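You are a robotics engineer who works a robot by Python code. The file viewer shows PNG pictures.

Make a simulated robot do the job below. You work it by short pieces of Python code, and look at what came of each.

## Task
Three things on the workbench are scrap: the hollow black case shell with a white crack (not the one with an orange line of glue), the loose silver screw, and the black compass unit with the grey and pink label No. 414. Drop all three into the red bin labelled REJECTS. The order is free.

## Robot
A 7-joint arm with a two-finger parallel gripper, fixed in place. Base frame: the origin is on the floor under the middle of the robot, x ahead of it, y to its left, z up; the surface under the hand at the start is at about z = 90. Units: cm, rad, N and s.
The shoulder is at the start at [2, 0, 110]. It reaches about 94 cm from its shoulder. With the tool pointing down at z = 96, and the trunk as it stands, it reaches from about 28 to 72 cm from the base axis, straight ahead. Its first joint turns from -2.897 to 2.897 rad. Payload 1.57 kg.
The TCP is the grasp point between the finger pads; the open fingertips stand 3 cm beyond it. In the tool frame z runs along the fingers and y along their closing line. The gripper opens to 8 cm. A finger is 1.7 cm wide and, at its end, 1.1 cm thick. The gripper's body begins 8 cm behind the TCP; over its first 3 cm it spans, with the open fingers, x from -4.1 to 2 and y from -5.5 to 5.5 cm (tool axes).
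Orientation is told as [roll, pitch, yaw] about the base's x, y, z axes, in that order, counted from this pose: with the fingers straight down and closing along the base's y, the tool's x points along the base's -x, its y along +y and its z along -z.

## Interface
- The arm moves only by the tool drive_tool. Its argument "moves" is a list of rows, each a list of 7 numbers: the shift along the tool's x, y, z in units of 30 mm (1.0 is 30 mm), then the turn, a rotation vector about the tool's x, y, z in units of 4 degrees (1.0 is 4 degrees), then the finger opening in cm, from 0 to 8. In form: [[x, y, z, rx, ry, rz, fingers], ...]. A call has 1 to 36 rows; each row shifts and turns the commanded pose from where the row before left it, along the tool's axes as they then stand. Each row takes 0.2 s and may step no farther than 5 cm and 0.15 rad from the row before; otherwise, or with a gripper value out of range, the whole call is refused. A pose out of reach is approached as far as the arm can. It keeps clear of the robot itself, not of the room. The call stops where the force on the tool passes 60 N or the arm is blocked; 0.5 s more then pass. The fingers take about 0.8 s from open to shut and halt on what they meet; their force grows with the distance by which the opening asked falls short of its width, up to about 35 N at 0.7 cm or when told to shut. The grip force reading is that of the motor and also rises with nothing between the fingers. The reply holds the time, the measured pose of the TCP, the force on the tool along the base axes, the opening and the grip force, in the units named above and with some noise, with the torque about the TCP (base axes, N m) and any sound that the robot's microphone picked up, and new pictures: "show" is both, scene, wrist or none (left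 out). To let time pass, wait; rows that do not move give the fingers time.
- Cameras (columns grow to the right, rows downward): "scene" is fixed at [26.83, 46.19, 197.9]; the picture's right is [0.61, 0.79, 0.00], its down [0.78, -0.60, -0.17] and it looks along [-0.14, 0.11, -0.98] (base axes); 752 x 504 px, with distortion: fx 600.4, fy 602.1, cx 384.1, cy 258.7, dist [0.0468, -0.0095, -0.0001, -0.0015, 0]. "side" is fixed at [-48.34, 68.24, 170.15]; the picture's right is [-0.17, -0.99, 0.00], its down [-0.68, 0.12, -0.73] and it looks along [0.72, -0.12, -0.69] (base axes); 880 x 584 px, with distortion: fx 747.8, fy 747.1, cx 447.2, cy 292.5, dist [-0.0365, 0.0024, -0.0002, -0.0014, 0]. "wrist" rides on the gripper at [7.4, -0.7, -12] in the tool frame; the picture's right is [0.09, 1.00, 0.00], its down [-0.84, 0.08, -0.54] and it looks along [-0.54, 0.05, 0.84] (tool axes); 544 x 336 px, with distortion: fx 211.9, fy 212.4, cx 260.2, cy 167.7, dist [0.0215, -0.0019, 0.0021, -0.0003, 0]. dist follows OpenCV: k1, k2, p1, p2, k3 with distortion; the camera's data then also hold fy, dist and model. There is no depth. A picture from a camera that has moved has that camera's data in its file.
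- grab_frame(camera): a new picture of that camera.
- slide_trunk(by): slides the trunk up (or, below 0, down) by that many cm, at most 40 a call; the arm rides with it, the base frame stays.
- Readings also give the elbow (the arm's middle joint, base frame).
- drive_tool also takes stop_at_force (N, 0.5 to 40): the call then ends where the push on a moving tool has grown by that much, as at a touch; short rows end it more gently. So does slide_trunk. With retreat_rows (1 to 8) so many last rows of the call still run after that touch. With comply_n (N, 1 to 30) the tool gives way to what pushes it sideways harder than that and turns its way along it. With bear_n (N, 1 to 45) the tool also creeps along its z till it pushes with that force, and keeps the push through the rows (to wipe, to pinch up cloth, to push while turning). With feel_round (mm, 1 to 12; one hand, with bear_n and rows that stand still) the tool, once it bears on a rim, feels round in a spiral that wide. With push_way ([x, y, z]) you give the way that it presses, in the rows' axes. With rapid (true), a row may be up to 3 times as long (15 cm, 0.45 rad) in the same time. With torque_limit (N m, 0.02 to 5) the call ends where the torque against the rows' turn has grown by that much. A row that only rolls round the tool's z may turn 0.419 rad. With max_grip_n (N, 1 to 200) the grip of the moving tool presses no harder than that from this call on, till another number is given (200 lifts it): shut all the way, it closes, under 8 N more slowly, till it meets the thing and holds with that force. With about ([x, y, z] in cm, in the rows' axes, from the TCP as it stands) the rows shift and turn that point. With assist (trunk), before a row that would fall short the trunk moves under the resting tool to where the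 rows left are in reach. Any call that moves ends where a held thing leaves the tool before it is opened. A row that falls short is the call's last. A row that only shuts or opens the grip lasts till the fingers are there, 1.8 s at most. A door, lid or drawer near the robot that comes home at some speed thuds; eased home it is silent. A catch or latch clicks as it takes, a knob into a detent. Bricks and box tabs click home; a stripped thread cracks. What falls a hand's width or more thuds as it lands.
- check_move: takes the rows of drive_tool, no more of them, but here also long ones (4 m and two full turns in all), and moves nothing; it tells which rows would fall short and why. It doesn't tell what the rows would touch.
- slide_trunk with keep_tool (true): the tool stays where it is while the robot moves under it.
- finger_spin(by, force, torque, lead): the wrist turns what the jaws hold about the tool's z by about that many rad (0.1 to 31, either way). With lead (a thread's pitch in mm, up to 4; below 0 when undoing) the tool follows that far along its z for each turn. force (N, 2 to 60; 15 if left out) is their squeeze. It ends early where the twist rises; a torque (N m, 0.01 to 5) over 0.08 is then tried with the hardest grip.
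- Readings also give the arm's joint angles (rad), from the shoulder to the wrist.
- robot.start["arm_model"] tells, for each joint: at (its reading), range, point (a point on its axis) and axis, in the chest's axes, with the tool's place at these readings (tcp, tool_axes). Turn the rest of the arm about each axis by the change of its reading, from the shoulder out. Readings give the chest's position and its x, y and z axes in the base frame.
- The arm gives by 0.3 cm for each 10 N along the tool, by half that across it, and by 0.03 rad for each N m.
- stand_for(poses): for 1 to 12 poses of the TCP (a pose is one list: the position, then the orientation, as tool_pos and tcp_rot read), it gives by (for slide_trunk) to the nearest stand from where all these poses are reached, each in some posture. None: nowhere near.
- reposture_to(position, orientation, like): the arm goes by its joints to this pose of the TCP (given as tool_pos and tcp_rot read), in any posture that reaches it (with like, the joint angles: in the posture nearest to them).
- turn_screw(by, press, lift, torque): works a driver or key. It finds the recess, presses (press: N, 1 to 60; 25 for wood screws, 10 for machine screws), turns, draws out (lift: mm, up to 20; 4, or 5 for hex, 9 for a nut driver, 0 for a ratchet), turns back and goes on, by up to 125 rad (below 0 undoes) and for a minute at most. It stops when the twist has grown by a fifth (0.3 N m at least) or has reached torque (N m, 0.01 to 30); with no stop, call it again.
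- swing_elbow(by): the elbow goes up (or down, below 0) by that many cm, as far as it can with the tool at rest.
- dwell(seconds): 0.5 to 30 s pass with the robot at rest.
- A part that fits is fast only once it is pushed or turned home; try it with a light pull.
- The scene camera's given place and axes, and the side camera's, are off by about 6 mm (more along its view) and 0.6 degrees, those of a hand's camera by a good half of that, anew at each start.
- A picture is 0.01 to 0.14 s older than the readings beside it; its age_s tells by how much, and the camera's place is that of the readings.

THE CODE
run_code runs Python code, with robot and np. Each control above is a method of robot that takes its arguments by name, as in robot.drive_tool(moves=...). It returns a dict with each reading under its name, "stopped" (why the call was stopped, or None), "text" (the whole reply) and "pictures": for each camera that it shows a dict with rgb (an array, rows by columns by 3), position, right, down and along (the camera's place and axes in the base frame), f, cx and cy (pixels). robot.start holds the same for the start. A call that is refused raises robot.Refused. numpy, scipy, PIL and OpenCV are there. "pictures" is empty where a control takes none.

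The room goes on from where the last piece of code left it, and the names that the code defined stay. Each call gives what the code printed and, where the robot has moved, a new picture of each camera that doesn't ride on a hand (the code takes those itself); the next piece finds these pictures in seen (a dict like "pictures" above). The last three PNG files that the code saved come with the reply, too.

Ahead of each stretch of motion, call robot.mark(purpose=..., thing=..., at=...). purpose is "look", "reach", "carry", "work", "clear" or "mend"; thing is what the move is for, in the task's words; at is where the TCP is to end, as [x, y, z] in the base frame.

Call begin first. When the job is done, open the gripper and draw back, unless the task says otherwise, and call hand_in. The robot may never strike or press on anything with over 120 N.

Request:
begin()

```text
The code runs in /workdir/runs/start0.
clock: 0.0
tool_pos: [-3.53, 48.5, 121.5]
tcp_rot: [-0.001, 0.001, 0.0]
ft_force: [0.3, 0.6, -0.3]
ft_torque: [0.01, -0.02, -0.02]
grip_width: 7.99
finger_force: 0.0
joint angles: [-1.114, 0.367, 0.789, 1.372, -0.257, 1.508, 1.885]
elbow: [6.49, 14.82, 142.79]
trunk travel left (down, up): [-11.5, 0.0]
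chest position: [0.02, -0.06, 109.99]
chest axes: [[1.0, 0.0, 0.0], [0.0, 1.0, 0.0], [0.0, 0.0, 1.0]]
at 0 s; pictures: scene, side
```

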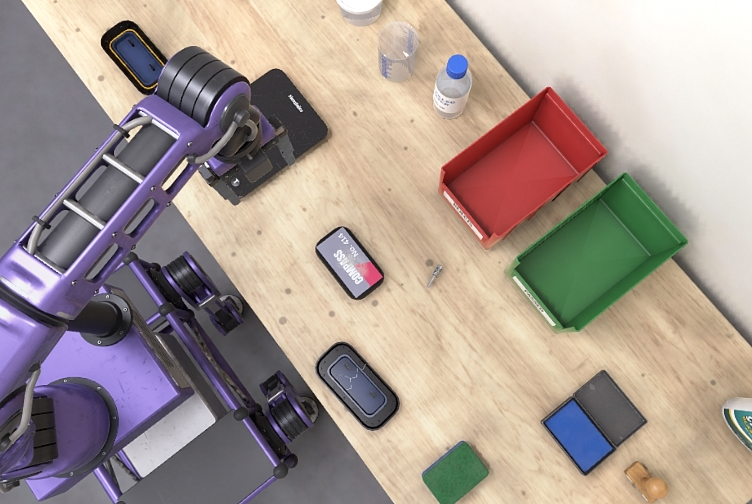

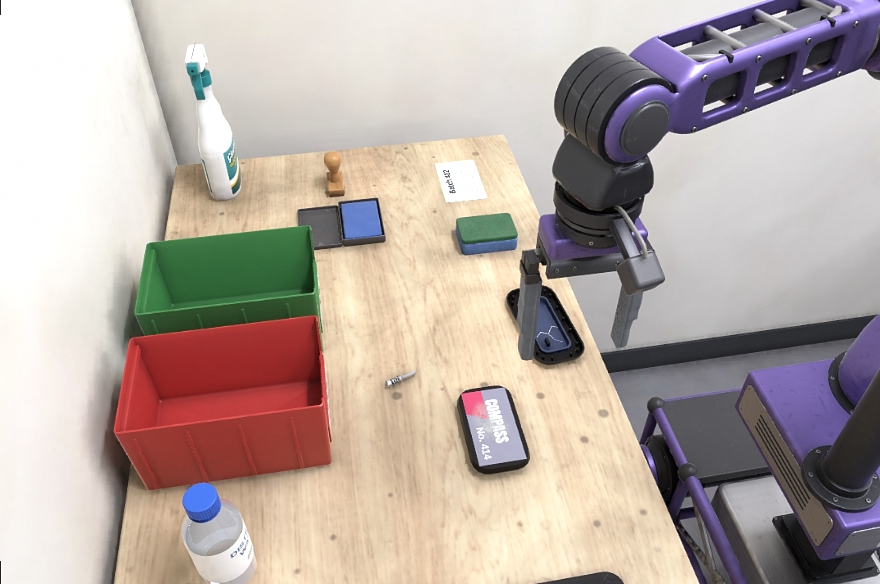

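```python
import cv2, json
from PIL import Image
print(robot.start.keys())
for k,v in robot.start.items():
    if k not in('pictures','text'): print(k,v)
P={}
for c in ['scene','side','wrist']:
    r=robot.grab_frame(camera=c)
    p=r['pictures'][c]; P[c]=p
    print({k:v for k,v in p.items() if k!='rgb'})
def crop(p,x0,y0,x1,y1,s,name):
    im=Image.fromarray(p['rgb'] if isinstance(p,dict) else p).crop((x0,y0,x1,y1)).resize(((x1-x0)*s,(y1-y0)*s),Image.BICUBIC); im.save(name)
crop(P['scene'],290,190,530,450,4,'a.png')
crop(P['side'],360,270,610,490,4,'b.png')
crop(P['wrist'],0,0,544,336,2,'c.png')
```

```text
dict_keys(['stopped', 'text', 'clock', 'tool_pos', 'tcp_rot', 'ft_force', 'ft_torque', 'grip_width', 'finger_force', 'joint angles', 'elbow', 'trunk travel left (down, up)', 'chest position', 'chest axes', 'pictures', 'arm_model'])
stopped None
clock 0.0
tool_pos [-3.53, 48.5, 121.5]
tcp_rot [-0.001, 0.001, 0.0]
ft_force [0.3, 0.6, -0.3]
ft_torque [0.01, -0.02, -0.02]
grip_width 7.99
finger_force 0.0
joint angles [-1.114, 0.367, 0.789, 1.372, -0.257, 1.508, 1.885]
elbow [6.49, 14.82, 142.79]
trunk travel left (down, up) [-11.5, 0.0]
chest position [0.02, -0.06, 109.99]
chest axes [[1.0, 0.0, 0.0], [0.0, 1.0, 0.0], [0.0, 0.0, 1.0]]
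arm_model {'at': [-1.11369, 0.36582, 0.78906, 1.37096, -0.25744, 1.50849, 1.88478], 'range': [[-2.86234, 2.86234], [-1.46608, 2.05949], [-2.56563, 2.56563], [0.03491, 2.56563], [-2.86234, 2.86234], [-2.00713, 2.00713], [-3.00197, 3.00197]], 'point': [[2.0, 0.0, -15.0], [2.0, 0.0, 0.0], [3.71, 3.47, 10.09], [6.44, 14.81, 32.71], [3.79, 25.93, 35.49], [-3.55, 48.52, 34.03], [-3.55, 48.53, 27.03]], 'axis': [[0.0, 0.0, -1.0], [-0.8973, 0.4413, 0.0], [0.1579, 0.321, 0.9338], [-0.9246, -0.2838, 0.2539], [-0.3083, 0.9493, -0.0617], [-0.9511, -0.3089, -0.0002], [0.0, 0.0006, -1.0]], 'slides': [False, False, False, False, False, False, False], 'tcp': [-3.55, 48.53, 11.53], 'tool_axes': [[-1.0, -0.0001, 0.0], [-0.0001, 1.0, 0.0006], [0.0, 0.0006, -1.0]]}
{'position': array([ 26.83,  46.19, 197.9 ]), 'right': array([0.6104, 0.7921, 0.    ]), 'down': array([ 0.7801, -0.6011, -0.1738]), 'along': array([-0.1377,  0.1061, -0.9848]), 'f': 600.4, 'cx': 384.1, 'cy': 258.7, 'fy': 602.1, 'dist': array([ 0.0468, -0.0095, -0.0001, -0.0015,  0.    ]), 'model': 'radial', 'age_s': 0.081}
{'position': array([-48.34,  68.24, 170.15]), 'right': array([-0.1709, -0.9853,  0.    ]), 'down': array([-0.6773,  0.1175, -0.7262]), 'along': array([ 0.7156, -0.1241, -0.6874]), 'f': 747.8, 'cx': 447.2, 'cy': 292.5, 'fy': 747.1, 'dist': array([-0.0365,  0.0024, -0.0002, -0.0014,  0.    ]), 'model': 'radial', 'age_s': 0.102}
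{'position': array([-10.98,  47.93, 133.68]), 'right': array([-0.093 ,  0.9956,  0.0027]), 'down': array([0.8368, 0.0768, 0.5421]), 'along': array([ 0.5395,  0.0527, -0.8403]), 'f': 211.9, 'cx': 260.2, 'cy': 167.7, 'fy': 212.4, 'dist': array([ 0.0215, -0.0019,  0.0021, -0.0003,  0.    ]), 'model': 'radial', 'age_s': 0.031}
at 0 s; pictures: a.png, b.png, c.png
```

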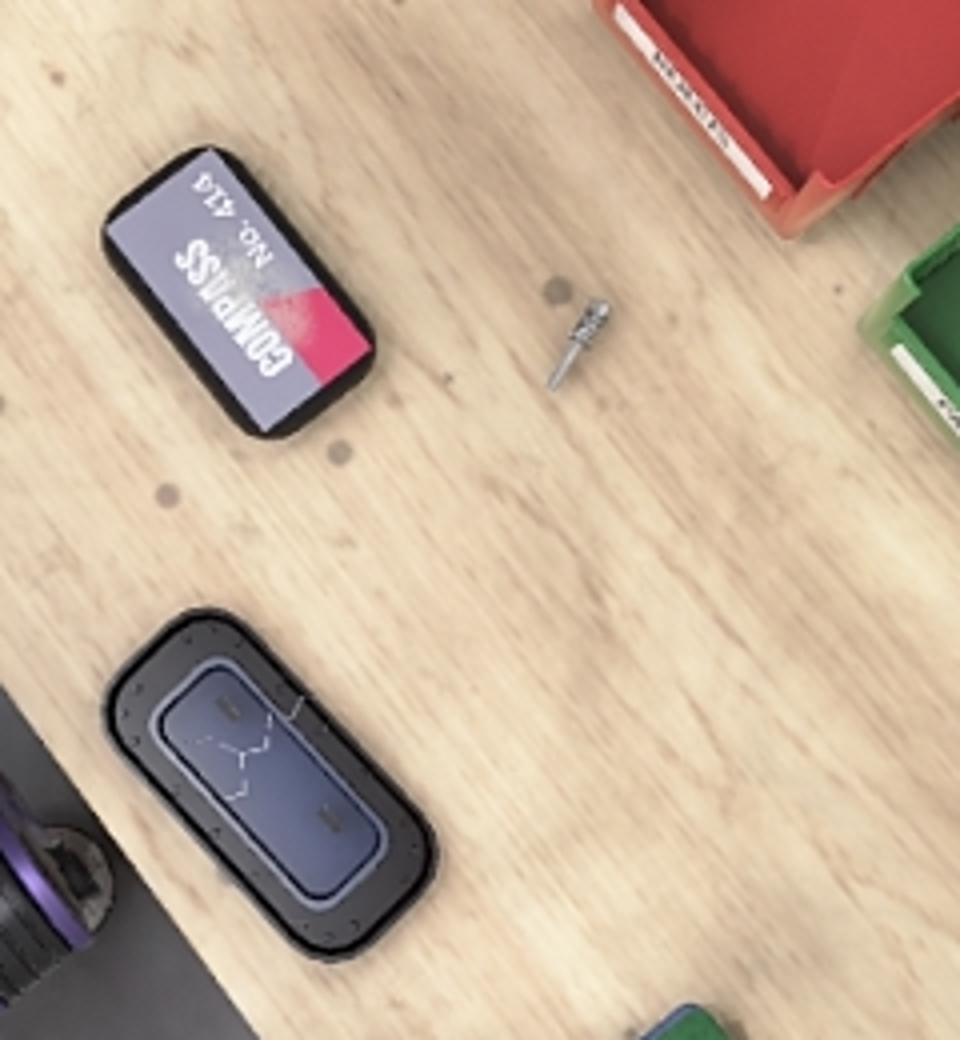

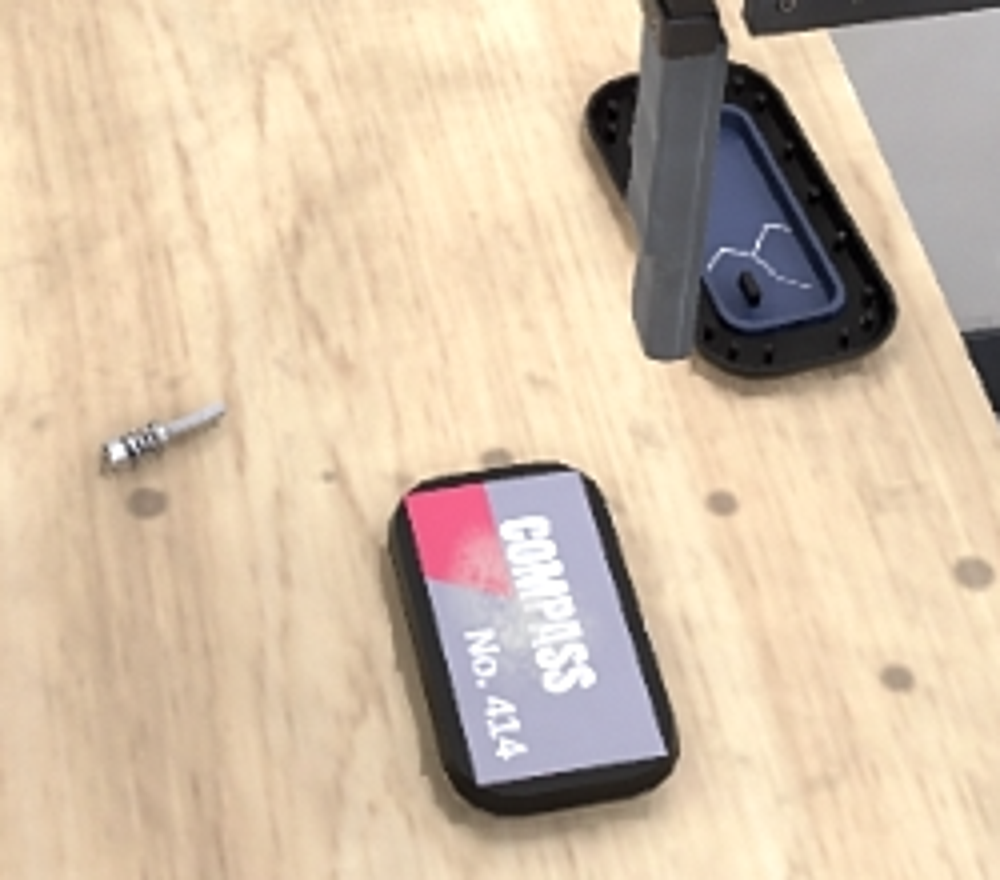

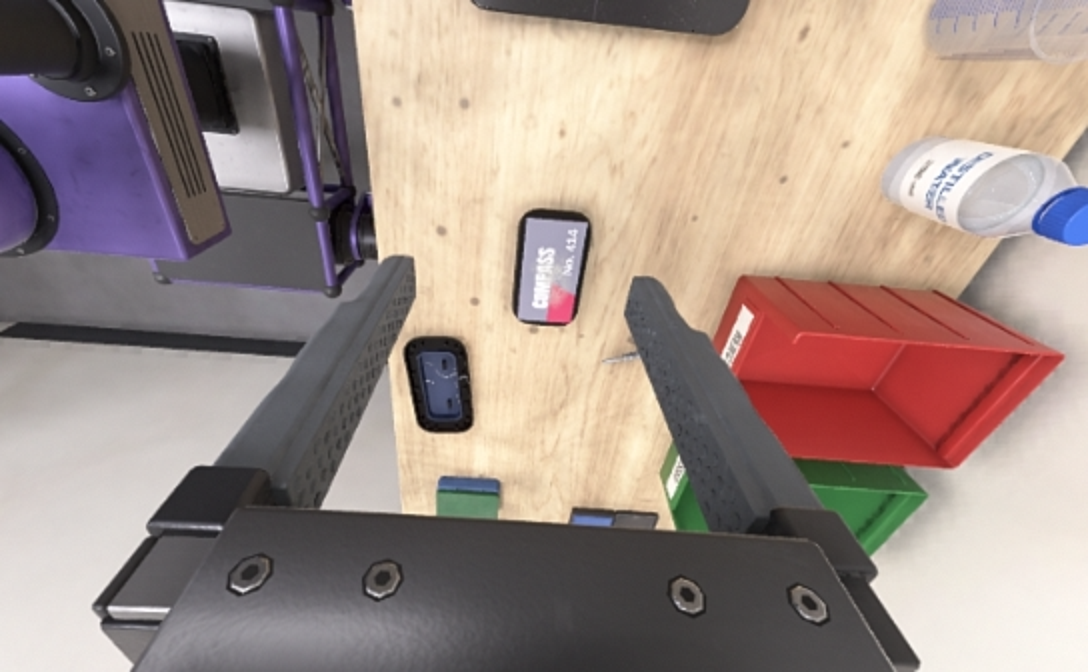

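```python
from scipy.spatial.transform import Rotation as Rot
np.set_printoptions(precision=2,suppress=True)
def K(p): return np.array([[p['f'],0,p['cx']],[0,p['fy'],p['cy']],[0,0,1.]])
def RR(p): return np.array([p['right'],p['down'],p['along']])
def ray(p,uv):
    n=cv2.undistortPoints(np.array([[uv]],float),K(p),np.array(p['dist'],float))[0,0]
    d=RR(p).T@np.array([n[0],n[1],1]); return np.array(p['position'],float),d/np.linalg.norm(d)
def onz(p,uv,z):
    o,d=ray(p,uv); return o+d*(z-o[2])/d[2]
def proj(p,X):
    X=np.atleast_2d(np.array(X,float)); c=(X-p['position'])@RR(p).T
    return cv2.projectPoints(c,np.zeros(3),np.zeros(3),K(p),np.array(p['dist'],float))[0][:,0]
def tri(obs):
    A=np.zeros((3,3));b=np.zeros(3);rs=[ray(p,uv) for p,uv in obs]
    for o,d in rs:
        M=np.eye(3)-np.outer(d,d);A+=M;b+=M@o
    X=np.linalg.solve(A,b)
    return X,np.array([np.linalg.norm(np.cross(X-o,d)) for o,d in rs])
def un(x0,y0,s): return lambda X,Y:(x0+(X+.5)/s-.5,y0+(Y+.5)/s-.5)
a=un(290,190,4);b=un(360,270,4);c=un(0,0,2)
S,D,W=P['scene'],P['side'],P['wrist']
pts={'pink':(a(371,348),b(405,493),c(571,321)),'l2':(a(265,431),b(583,472),c(522,318)),'l3':(a(105,230),b(668,755),c(527,218)),'l4':(a(211,149),b(477,785),c(587,222)),
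'k1':(a(557,290),b(147,503),None),'k2':(a(339,453),b(497,459),c(533,328)),'k3':(a(167,495),b(721,502),c(475,301)),
'tip':(a(552,388),b(224,408),c(604,362)),'head':(a(602,303),b(104,458),None)}
for k,(u,v,w) in pts.items():
    print(k,*tri([(S,u),(D,v)]), *(tri([(S,u),(D,v),(W,w)]) if w else []), onz(S,u,90),onz(D,v,90), onz(W,w,90) if w else '')
crop(S,420,70,700,350,4,'a.png')
crop(D,100,210,360,510,4,'b.png')
crop(S,80,0,340,220,4,'c.png')
```

```text
pink [14.29 55.49 91.02] [0.02 0.02] [14.09 55.75 91.06] [0.34 0.26 0.58] [14.16 55.56 90.  ] [15.1  55.34 90.  ] [14.4  56.46 90.  ]
l2 [14.31 49.39 90.83] [0.06 0.06] [14.16 49.78 90.95] [0.38 0.4  0.75] [14.23 49.47 90.  ] [14.96 49.14 90.  ] [14.52 50.56 90.  ]
l3 [ 2.65 49.26 90.92] [0.05 0.05] [ 2.48 49.48 90.95] [0.31 0.21 0.49] [ 2.43 49.24 90.  ] [ 3.26 49.08 90.  ] [ 2.51 49.95 90.  ]
l4 [ 2.59 55.34 90.94] [0.07 0.07] [ 2.36 55.58 91.07] [0.39 0.2  0.56] [ 2.36 55.35 90.  ] [ 3.21 55.26 90.  ] [ 2.35 56.23 90.  ]
k1 [17.12 64.05 88.85] [0.04 0.04] [17.23 63.9  90.  ] [16.18 64.07 90.  ] 
k2 [16.97 51.63 88.81] [0.06 0.06] [16.85 51.81 88.72] [0.25 0.2  0.41] [17.06 51.51 90.  ] [16.03 51.93 90.  ] [15.8  52.02 90.  ]
k3 [13.73 44.34 88.82] [0.11 0.11] [13.65 44.5  88.71] [0.26 0.16 0.36] [13.84 44.26 90.  ] [12.86 44.8  90.  ] [12.75 44.9  90.  ]
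tip [20.54 60.93 89.32] [0.1 0.1] [20.38 61.18 89.6 ] [0.28 0.34 0.54] [20.61 60.93 90.  ] [19.93 60.89 90.  ] [20.03 61.6  90.  ]
head [18.9  65.26 89.39] [0.01 0.01] [18.95 65.15 90.  ] [18.4 65.3 90. ]
at 0 s; pictures: a.png, b.png, c.png
```

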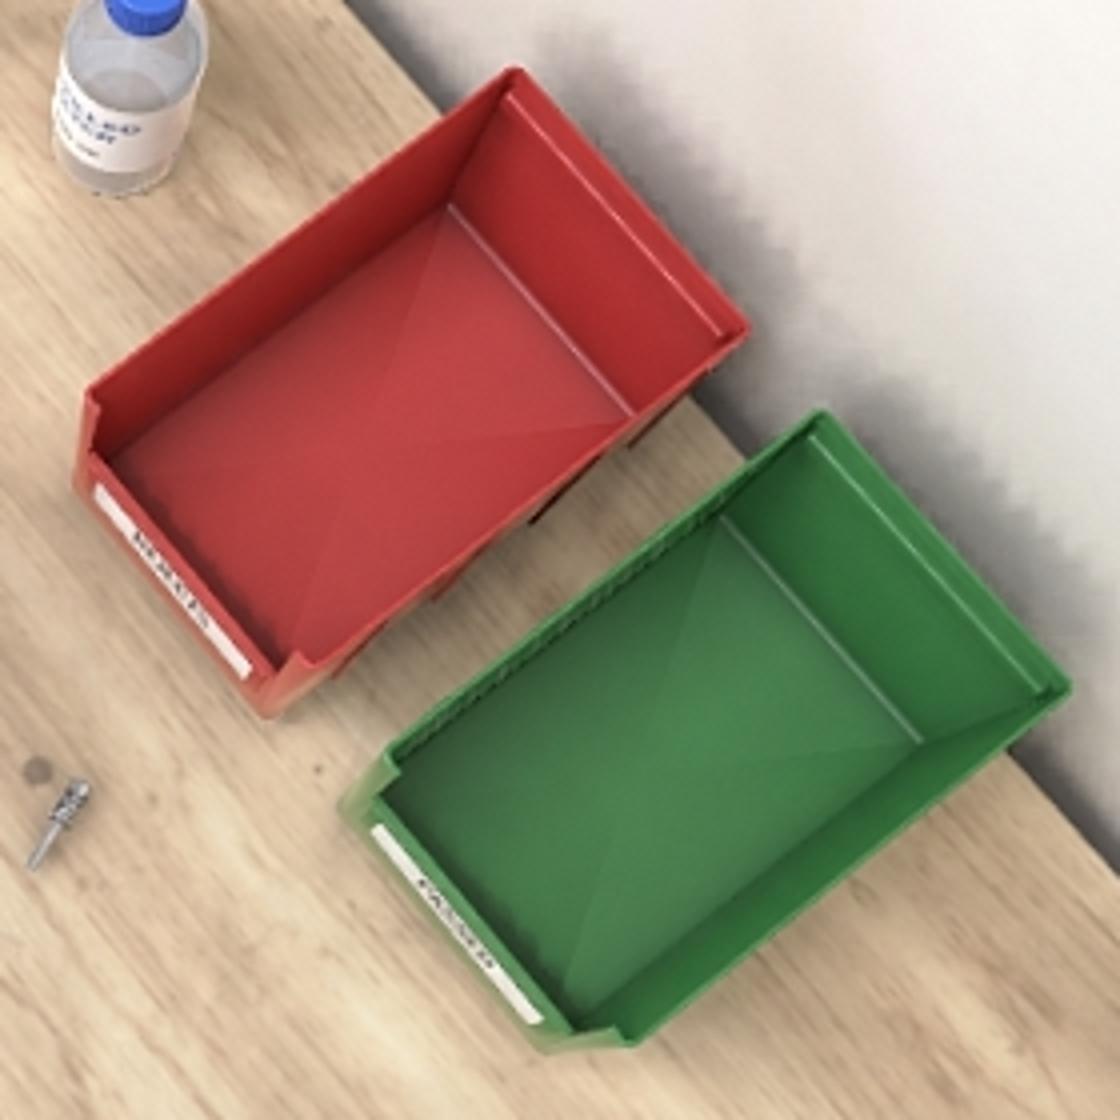

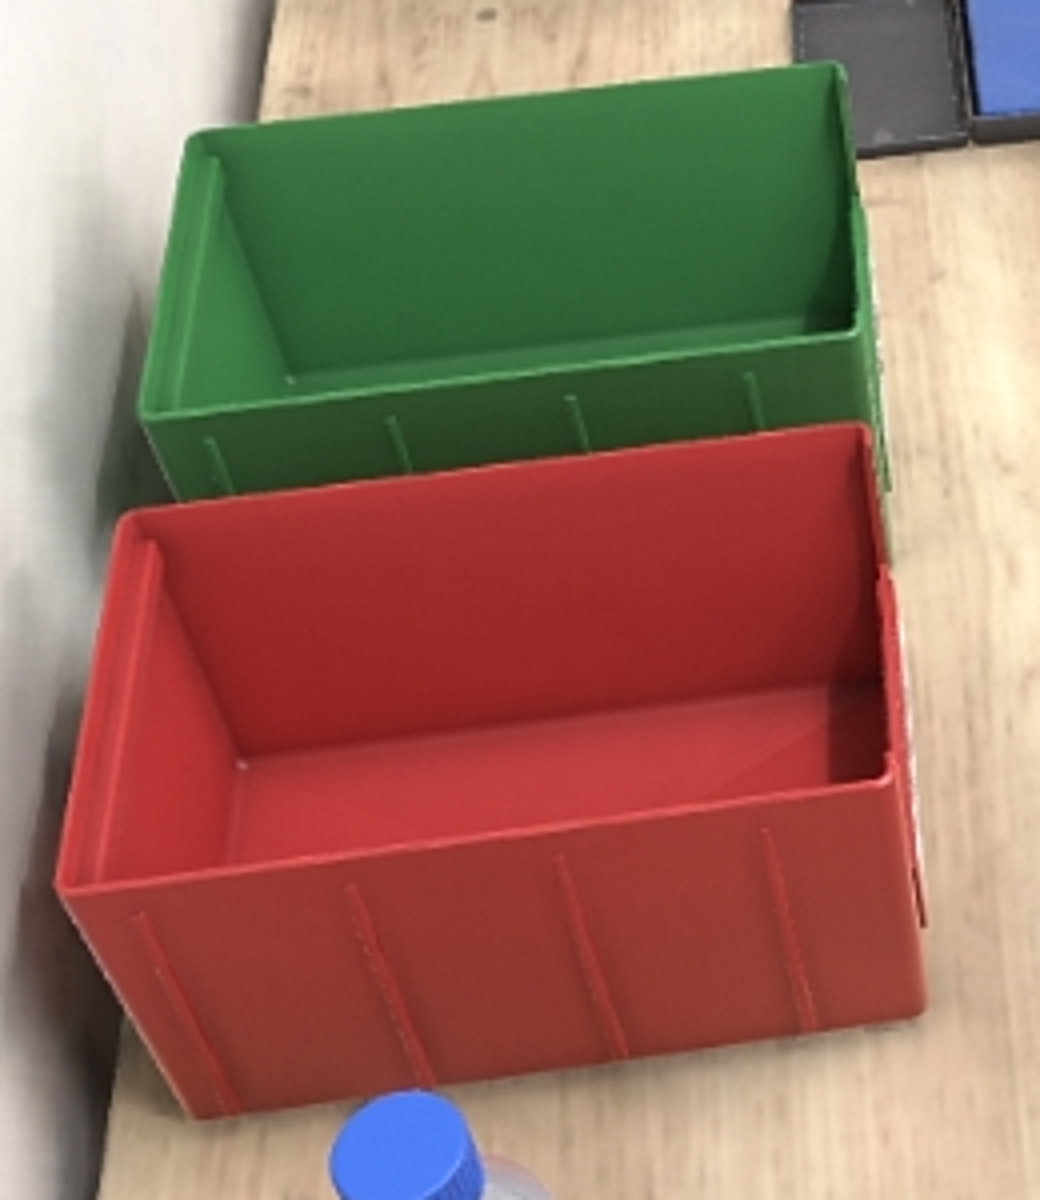

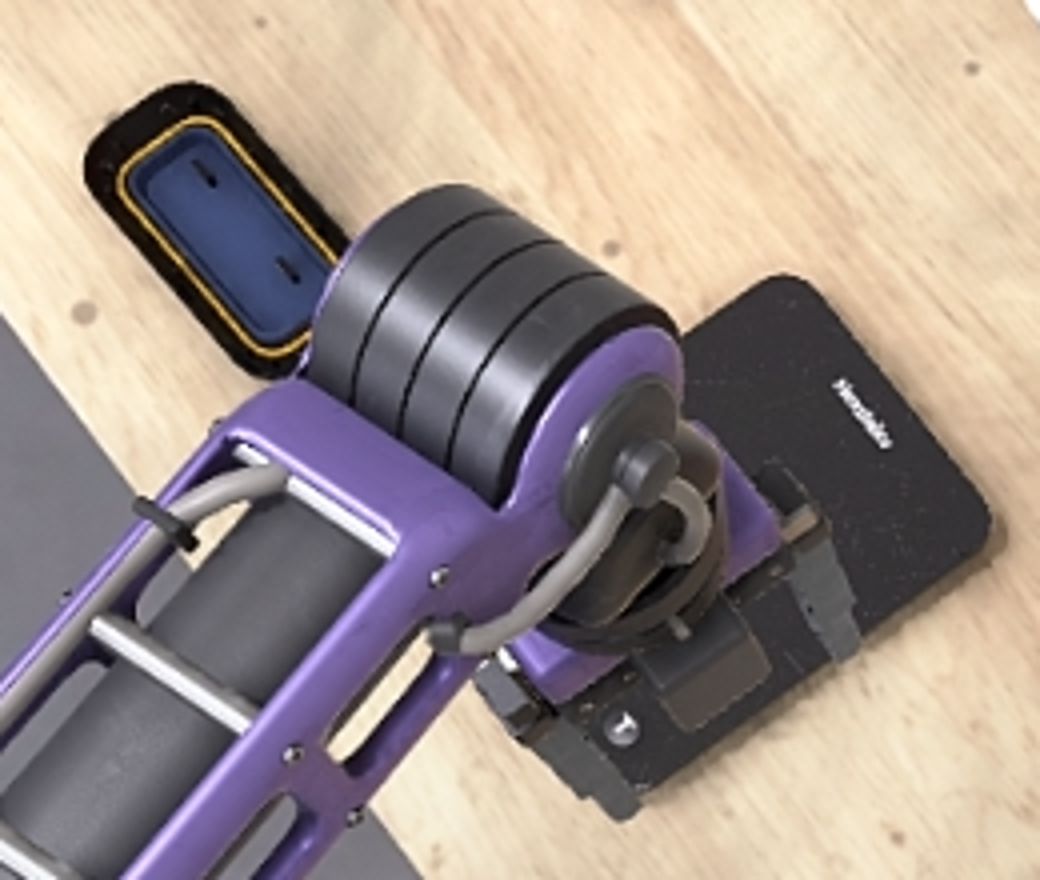

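```python
a2=un(420,70,4);b2=un(100,210,4)
for k,u,v in [('front -x',(87,390),(888,780)),('front +x',(312,668),(868,424)),('back -x',(516,66),(60,890)),('back +x',(751,329),(124,513)),('floor back +x',(635,418),(243,764))]:
    print(k,*tri([(S,a2(*u)),(D,b2(*v))]))
print('cap',*tri([(S,(458,65)),(D,(201,497))]))
# fingertips
c2=un(80,0,4)
print('f+y',*tri([(S,c2(848,655)),(D,b(668,356))]))
print('f-y',*tri([(S,c2(628,815)),(D,(620,346))]))
def outline(p,seed,z,thr=110):
    g=cv2.resize(p['rgb'],None,fx=4,fy=4,interpolation=cv2.INTER_CUBIC)
    m=(g.max(2)<thr).astype(np.uint8)
    cs,_=cv2.findContours(m,cv2.RETR_EXTERNAL,cv2.CHAIN_APPROX_NONE)
    for cc in cs:
        if cv2.pointPolygonTest(cc,(seed[0]*4.,seed[1]*4.),False)>0:
            uv=(cc[:,0]+.5)/4-.5
            X=np.array([onz(p,u,z) for u in uv])
            return X, cv2.minAreaRect(X[:,:2].astype(np.float32))
    return None,None
for z in (90,91):
    print('comp',outline(S,(349,263),z,140)[1],outline(W,(276,133),z,130)[1])
    print('shell',outline(S,(357,386),z,140)[1],outline(W,(219,192),z,130)[1])
crop(S,305,330,410,440,9,'a.png')
crop(D,490,275,595,375,9,'b.png')
crop(D,375,360,425,400,18,'c.png')
```

```text
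front -x [  6.93  73.45 101.69] [0.13 0.13]
front +x [ 21.78  73.39 101.51] [0.16 0.16]
back -x [  6.93  96.64 101.74] [0.23 0.23]
back +x [ 21.81  96.86 101.57] [0.27 0.27]
floor back +x [21.16 96.18 89.56] [0.23 0.23]
cap [ -4.71  85.88 104.16] [0.21 0.21]
f+y [ -3.18  52.84 116.92] [0.07 0.07]
f-y [ -3.14  43.46 116.87] [0.01 0.01]
comp ((8.413641929626465, 52.42505645751953), (13.575777053833008, 7.885826587677002), 0.7155686616897583) None
shell ((26.631656646728516, 40.3137321472168), (16.332420349121094, 8.13057804107666), 5.791551113128662) ((26.17418670654297, 40.76751708984375), (16.428804397583008, 8.143516540527344), 6.021272659301758)
comp ((8.584321022033691, 52.36726760864258), (13.449956893920898, 7.812739849090576), 0.7155373096466064) None
shell ((26.63349723815918, 40.368186950683594), (16.18105697631836, 8.055224418640137), 5.791590213775635) ((25.323585510253906, 40.93149948120117), (16.052688598632812, 7.957080364227295), 6.021250247955322)
at 0 s; pictures: a.png, b.png, c.png
```

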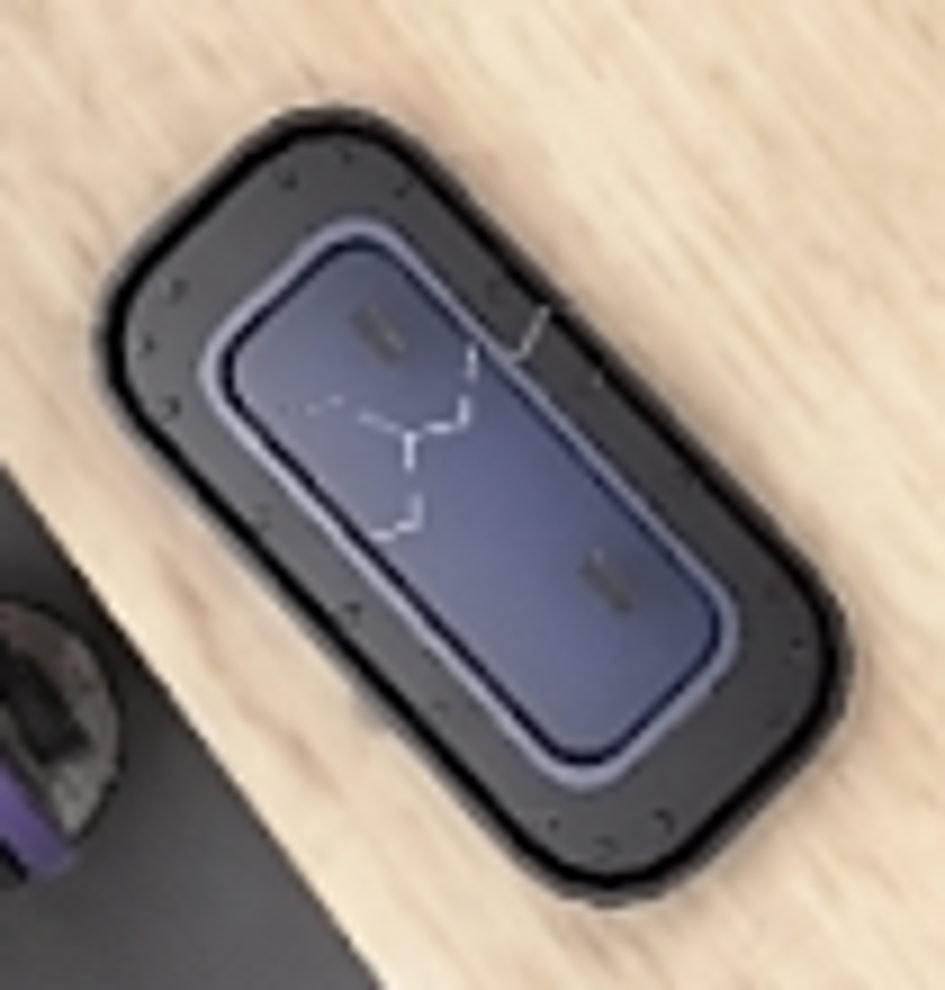

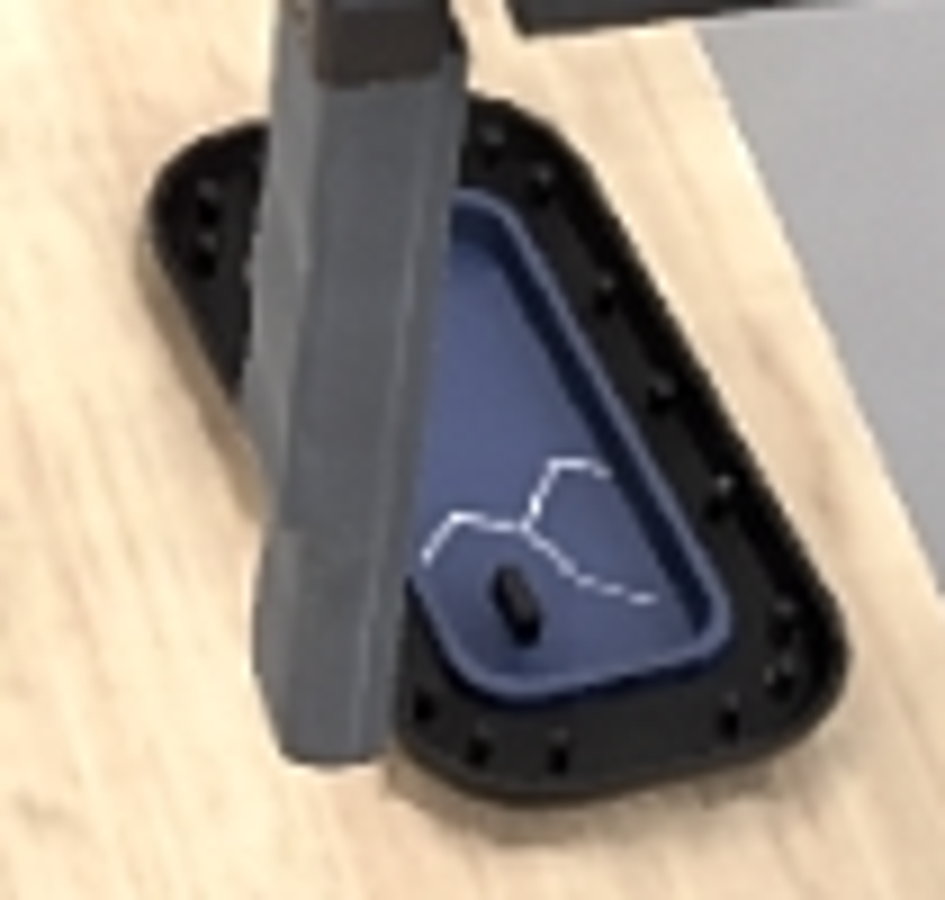

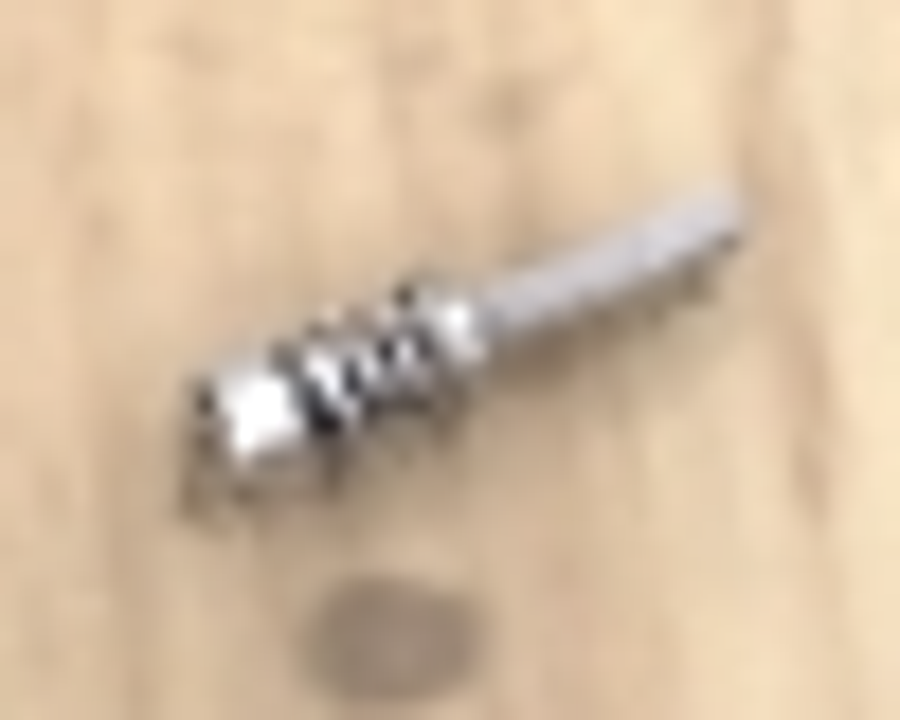

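```python
def avg(cam,n=6):
    ps=[robot.grab_frame(camera=cam)['pictures'][cam] for _ in range(n)]
    p=dict(ps[0]); p['rgb']=np.mean([q['rgb'] for q in ps],0).round().astype(np.uint8)
    for k in('position','right','down','along'): p[k]=np.mean([q[k] for q in ps],0)
    return p
S0,D0,W0=avg('scene'),avg('side'),avg('wrist')
from scipy.ndimage import map_coordinates as mc
def prof(p,cen,ang,z,ts,ss):
    u=np.array([np.cos(ang),np.sin(ang),0]);v=np.array([-u[1],u[0],0]);g=p['rgb'].astype(float).mean(2)
    out=[]
    for t in ts:
        uv=proj(p,[np.array([*cen,z])+u*s+v*t for s in ss]); out.append(mc(g,[uv[:,1],uv[:,0]],order=1).mean())
    return np.array(out)
ts=np.arange(2.7,4.6,.1)
for nm,cen,ang,z in [('comp',(8.5,52.37),np.radians(.7),90.9),('shell',(26.63,40.31),np.radians(5.8),90)]:
    print(nm); print(ts)
    print(prof(S0,cen,ang,z,ts,np.linspace(-4,4,30)).round())
    print(prof(S0,cen,ang,z,-ts,np.linspace(-4,4,30)).round())
R0=np.diag([-1.,1,-1])
def Rof(rpy): return Rot.from_euler('xyz',rpy).as_matrix()@R0
def rpy(R): return Rot.from_matrix(R@R0.T).as_euler('xyz')
def Rt(yaw,tilt=0,az=90):
    a_=np.radians(az); ax=np.array([np.sin(a_),-np.cos(a_),0])
    return Rot.from_rotvec(ax*np.radians(tilt)).as_matrix()@Rot.from_euler('z',yaw,degrees=True).as_matrix()@R0
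for yaw in(-90,-75,90):
  for tilt,y in((25,80),(30,82),(35,83),(40,85)):
    print(yaw,tilt,y,robot.stand_for(poses=[[14.2,y,99,*rpy(Rt(yaw,tilt))]])['text'])
crop(W0,170,80,370,240,5,'a.png')
```

```text
comp
[2.7 2.8 2.9 3.  3.1 3.2 3.3 3.4 3.5 3.6 3.7 3.8 3.9 4.  4.1 4.2 4.3 4.4
 4.5]
[159. 162. 158. 128.  76.  39.  29.  29.  32.  47.  79. 114. 135. 141.
 144. 150. 156. 162. 167.]
[171. 174. 174. 154. 103.  54.  37.  38.  39.  43.  55.  82. 127. 168.
 181. 178. 176. 177. 181.]
shell
[2.7 2.8 2.9 3.  3.1 3.2 3.3 3.4 3.5 3.6 3.7 3.8 3.9 4.  4.1 4.2 4.3 4.4
 4.5]
[ 66.  68.  67.  66.  66.  66.  65.  52.  30.  16.  27.  50.  76. 112.
 145. 157. 161. 167. 174.]
[ 98. 101. 102. 101. 102. 105. 105.  86.  43.  14.  24.  66. 105. 136.
 170. 190. 193. 193. 194.]
-90 25 80 by: None
-90 30 82 by: None
-90 35 83 by: None
-90 40 85 by: None
-75 25 80 by: None
-75 30 82 by: None
-75 35 83 by: None
-75 40 85 by: None
90 25 80 by: None
90 30 82 by: None
90 35 83 by: None
90 40 85 by: None
at 0 s; pictures: scene, side, a.png
```

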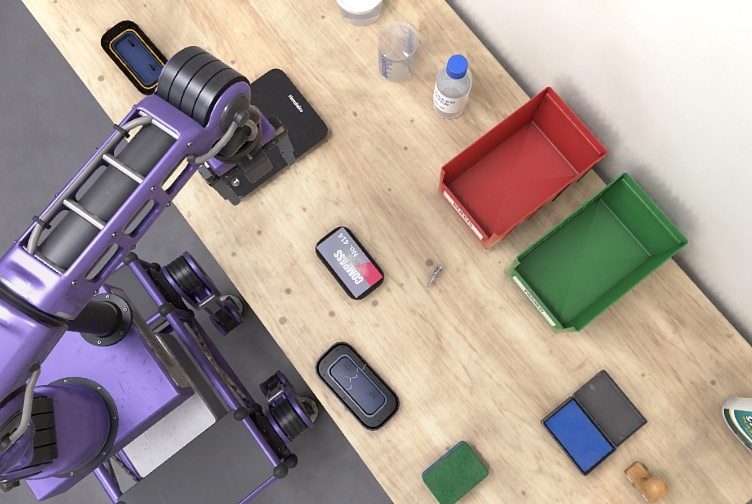

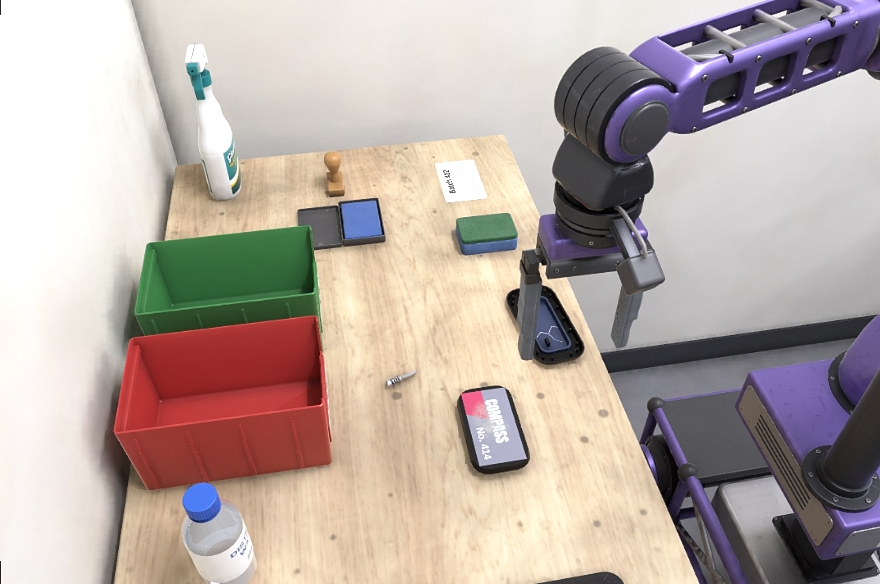

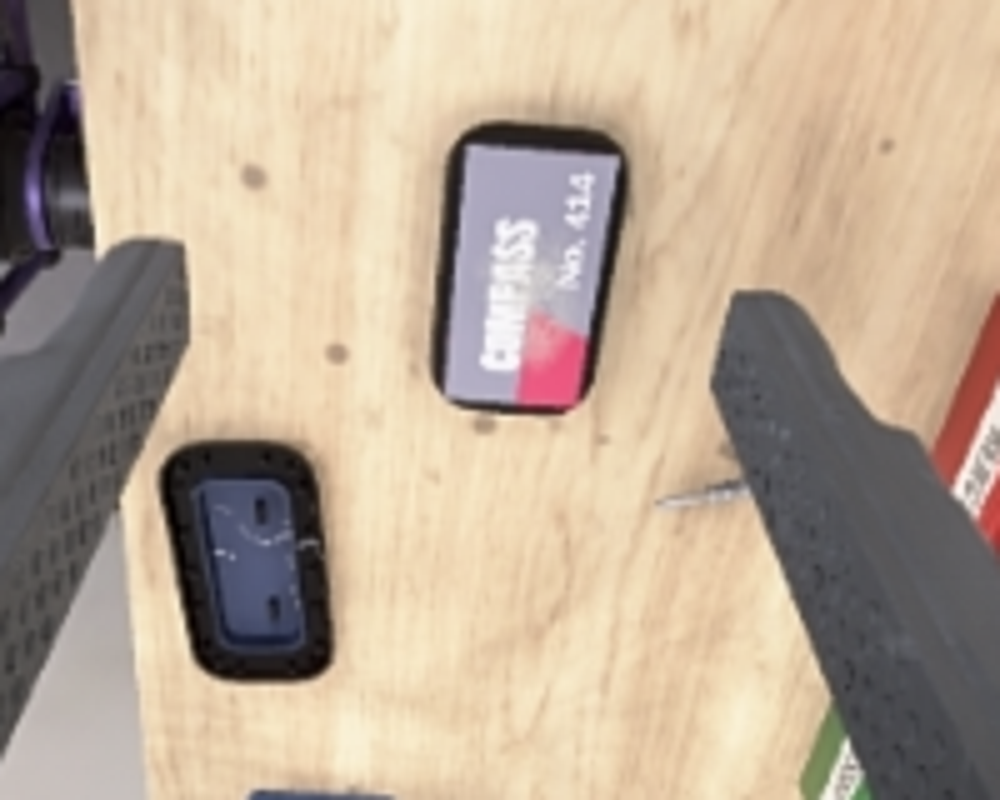

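```python
def row(p0,Ra,p1,Rb,g):
    return [*(Ra.T@(np.array(p1,float)-p0)/3), *(np.degrees(Rot.from_matrix(Ra.T@Rb).as_rotvec())/4), g]
cur=[np.array(robot.start['tool_pos']),Rof(robot.start['tcp_rot'])]
def chk(poses):
    p,R=cur;rows=[]
    for q,Q in poses:
        rows.append([float(x) for x in row(p,R,q,Q,8)]);p,R=np.array(q,float),Q
    return robot.check_move(moves=rows)['text']
print(Rt(90,35))
for yaw in(-75,0,90):
  for tilt,y,z in((25,78,100),(35,80,100),(35,83,99),(45,82,101),(50,84,102)):
    print(yaw,tilt,y,z,robot.stand_for(poses=[[14.2,y,z,*rpy(Rt(yaw,tilt))]])['text'], chk([([8.4,52.6,93.5],Rt(0)),([12,65,112],Rt(yaw*.7,tilt*.6)),([14.2,y,z],Rt(yaw,tilt))]))
```

```text
[[-0.   -1.    0.  ]
 [-0.82  0.    0.57]
 [-0.57  0.   -0.82]]
-75 25 78 100 by: None every row is in reach
-75 35 80 100 by: None every row is in reach
-75 35 83 99 by: None every row is in reach
-75 45 82 101 by: 0.0 every row is in reach
-75 50 84 102 by: None every row is in reach
0 25 78 100 by: None every row is in reach
0 35 80 100 by: None every row is in reach
0 35 83 99 by: None every row is in reach
0 45 82 101 by: 0.0 every row is in reach
0 50 84 102 by: None every row is in reach
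90 25 78 100 by: None every row is in reach
90 35 80 100 by: None every row is in reach
90 35 83 99 by: None every row is in reach
90 45 82 101 by: 0.0 every row is in reach
90 50 84 102 by: None every row is in reach
at 0 s; pictures: scene, side
```

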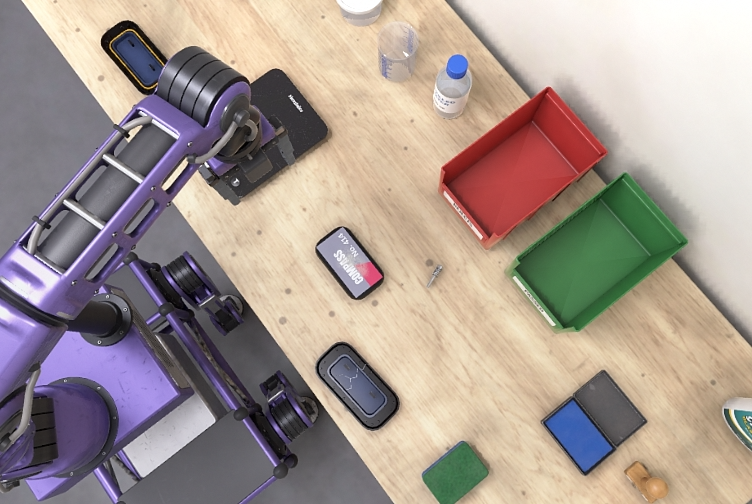

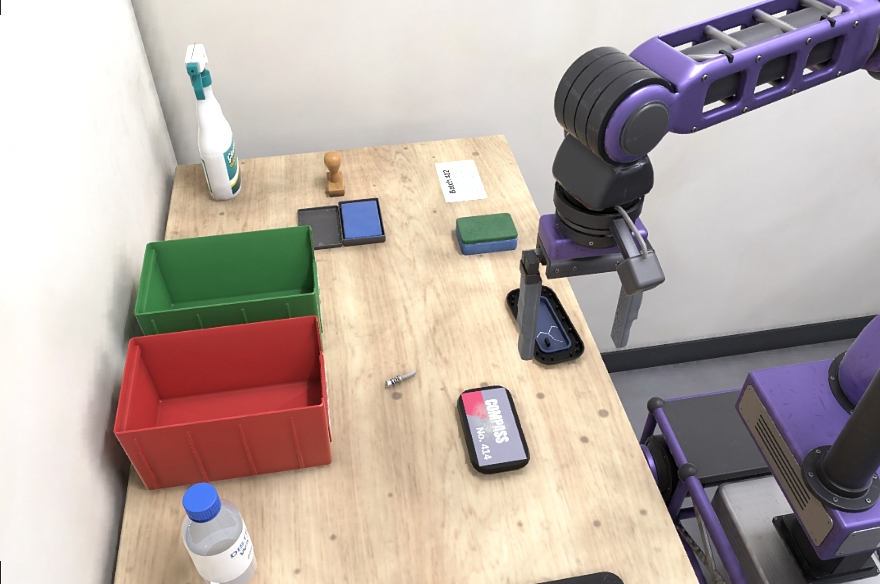

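```python
from scipy.interpolate import PchipInterpolator as PC
def plan(wps,g0,g1=None,step=3.6,rstep=.11,gspan=(0,.7),nmin=3,start=None):
    p0,Ra=start or cur
    if g1 is None:g1=g0
    ps=np.array([p0]+[w[0] for w in wps],float)
    rv=np.array([np.zeros(3)]+[Rot.from_matrix(w[1]@Ra.T).as_rotvec() for w in wps])
    d=np.maximum(np.linalg.norm(np.diff(ps,axis=0),axis=1)/step,np.linalg.norm(np.diff(rv,axis=0),axis=1)/rstep)
    s=np.r_[0,np.cumsum(d)];fp=PC(s,ps);fr=PC(s,rv)
    n=max(nmin,int(np.ceil(s[-1]))+2)
    while True:
        v=np.ones(n); 
        if n>=5: v[0]=v[-1]=.35; v[1]=v[-2]=.75
        elif n>=3: v[0]=v[-1]=.6
        u=np.cumsum(v)/v.sum()
        rows=[];p,R=p0,Ra
        for t in u:
            q=fp(t*s[-1]);Q=Rot.from_rotvec(fr(t*s[-1])).as_matrix()@Ra
            g=g0+(g1-g0)*np.clip((t-gspan[0])/(gspan[1]-gspan[0]),0,1)
            rows.append([float(x) for x in row(p,R,q,Q,g)]);p,R=q,Q
        A=np.array(rows)
        if np.linalg.norm(A[:,:3],axis=1).max()*3<4.8 and np.radians(np.linalg.norm(A[:,3:6],axis=1).max()*4)<.145: break
        n+=1
    return rows,[p,R]
def run(rows,end,**k):
    global last
    r=robot.drive_tool(moves=rows,**k); last=r
    print(r['text'])
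    cur[:]=[np.array(r['tool_pos']),Rof(r['tcp_rot'])] if r['stopped'] else end
    return r
def go(wps,g0,g1=None,pk={},**k):
    rows,end=plan(wps,g0,g1,**pk)
    t=robot.check_move(moves=rows)['text']
    if 'every row is in reach' not in t: print('NOT RUN',t); return
    return run(rows,end,**k)
robot.mark(purpose='reach',thing='black compass unit No. 414',at=[8.3,52.9,93.4])
go([([7.2,52.5,104],Rt(.7)),([8.3,52.9,97.5],Rt(.7))],8)
W1=avg('wrist');S1=avg('scene');D1=avg('side')
crop(W1,0,0,544,336,2,'a.png');crop(D1,400,300,600,500,5,'b.png')
```

```text
clock: 2.4
tool_pos: [8.19, 52.9, 97.57]
tcp_rot: [-0.001, 0.003, 0.009]
ft_force: [0.2, 0.0, 0.6]
ft_torque: [0.0, -0.04, -0.01]
grip_width: 7.99
finger_force: 0.0
joint angles: [-1.011, 0.674, 0.63, 1.62, -0.452, 0.998, 1.775]
elbow: [13.41, 22.29, 136.18]
joints allow a turn about the tool's z of: [1.745, -5.236]
trunk travel left (down, up): [-11.5, 0.0]
chest position: [-0.15, -0.04, 110.13]
chest axes: [[1.0, 0.0, 0.0], [0.0, 1.0, 0.0], [0.0, 0.0, 1.0]]
at 2 s; pictures: scene, side, a.png, b.png
```

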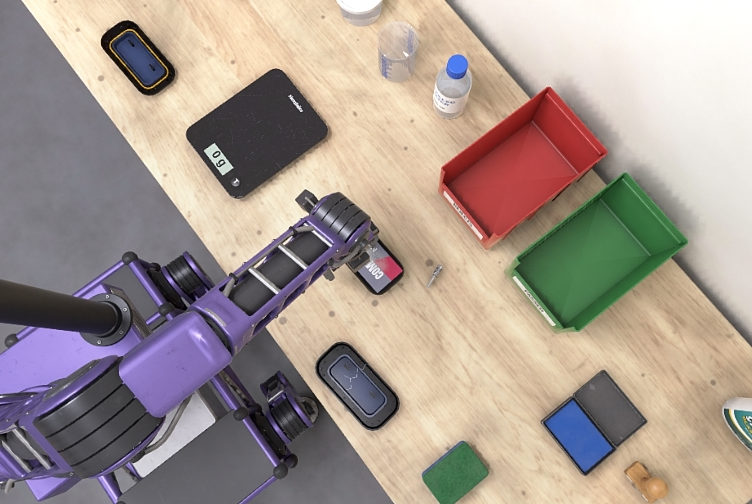

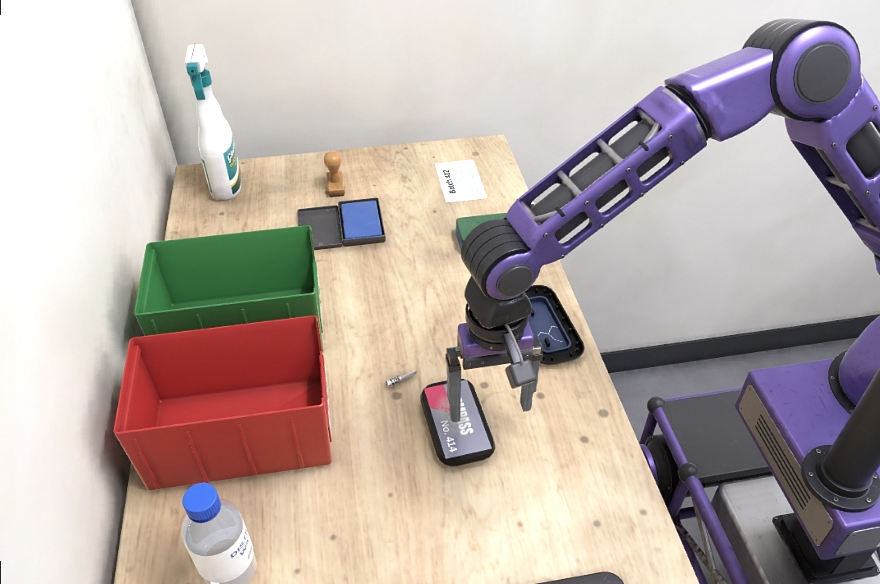

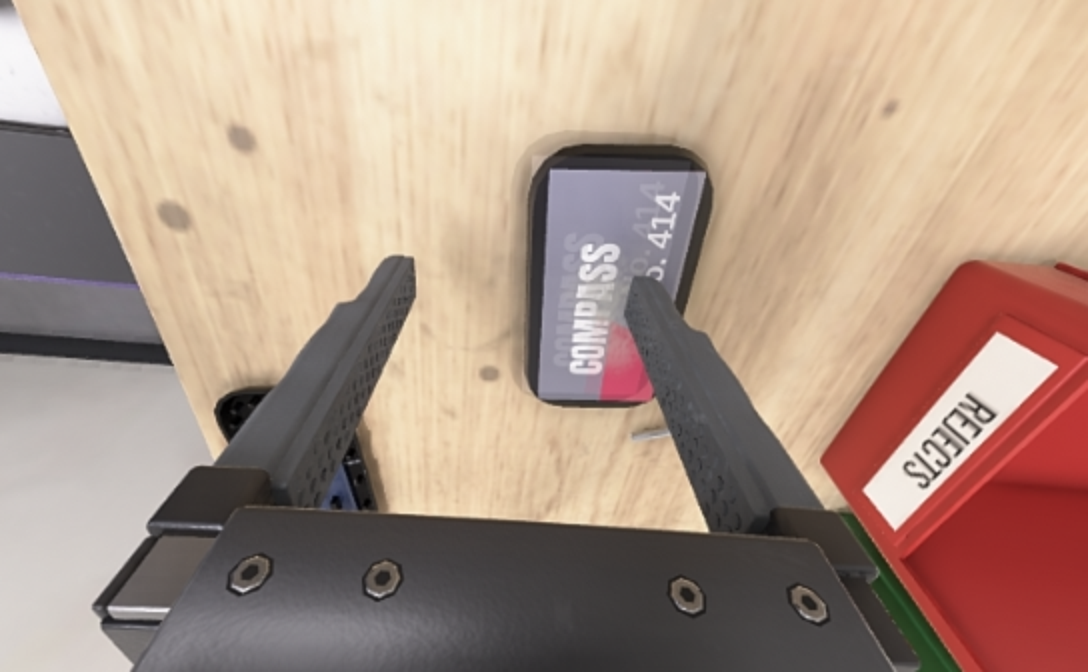

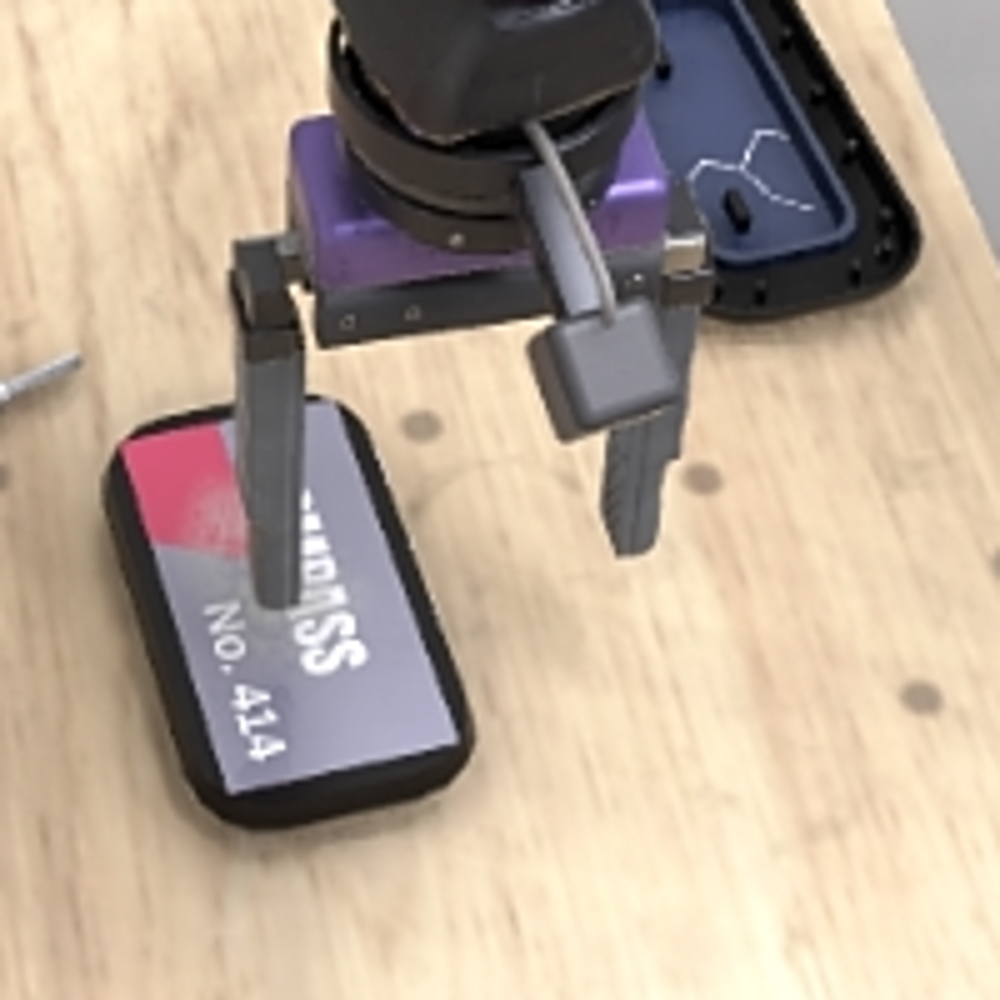

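```python
W1=avg('wrist');S1=avg('scene');D1=avg('side');W1b=avg('wrist')
print(np.abs(W1['rgb'].astype(int)-W1b['rgb'])[60:210,250:360].mean(), W1['position'],RR(W1))
crop(W1,180,55,380,235,6,'a.png');crop(D1,380,350,560,490,6,'b.png');crop(W0,180,80,340,230,7,'c.png')
```

```text
0.5015353535353535 [  0.81  52.04 109.8 ] [[-0.1   0.99 -0.  ]
 [ 0.84  0.09  0.54]
 [ 0.54  0.05 -0.84]]
at 2 s; pictures: a.png, b.png, c.png
```

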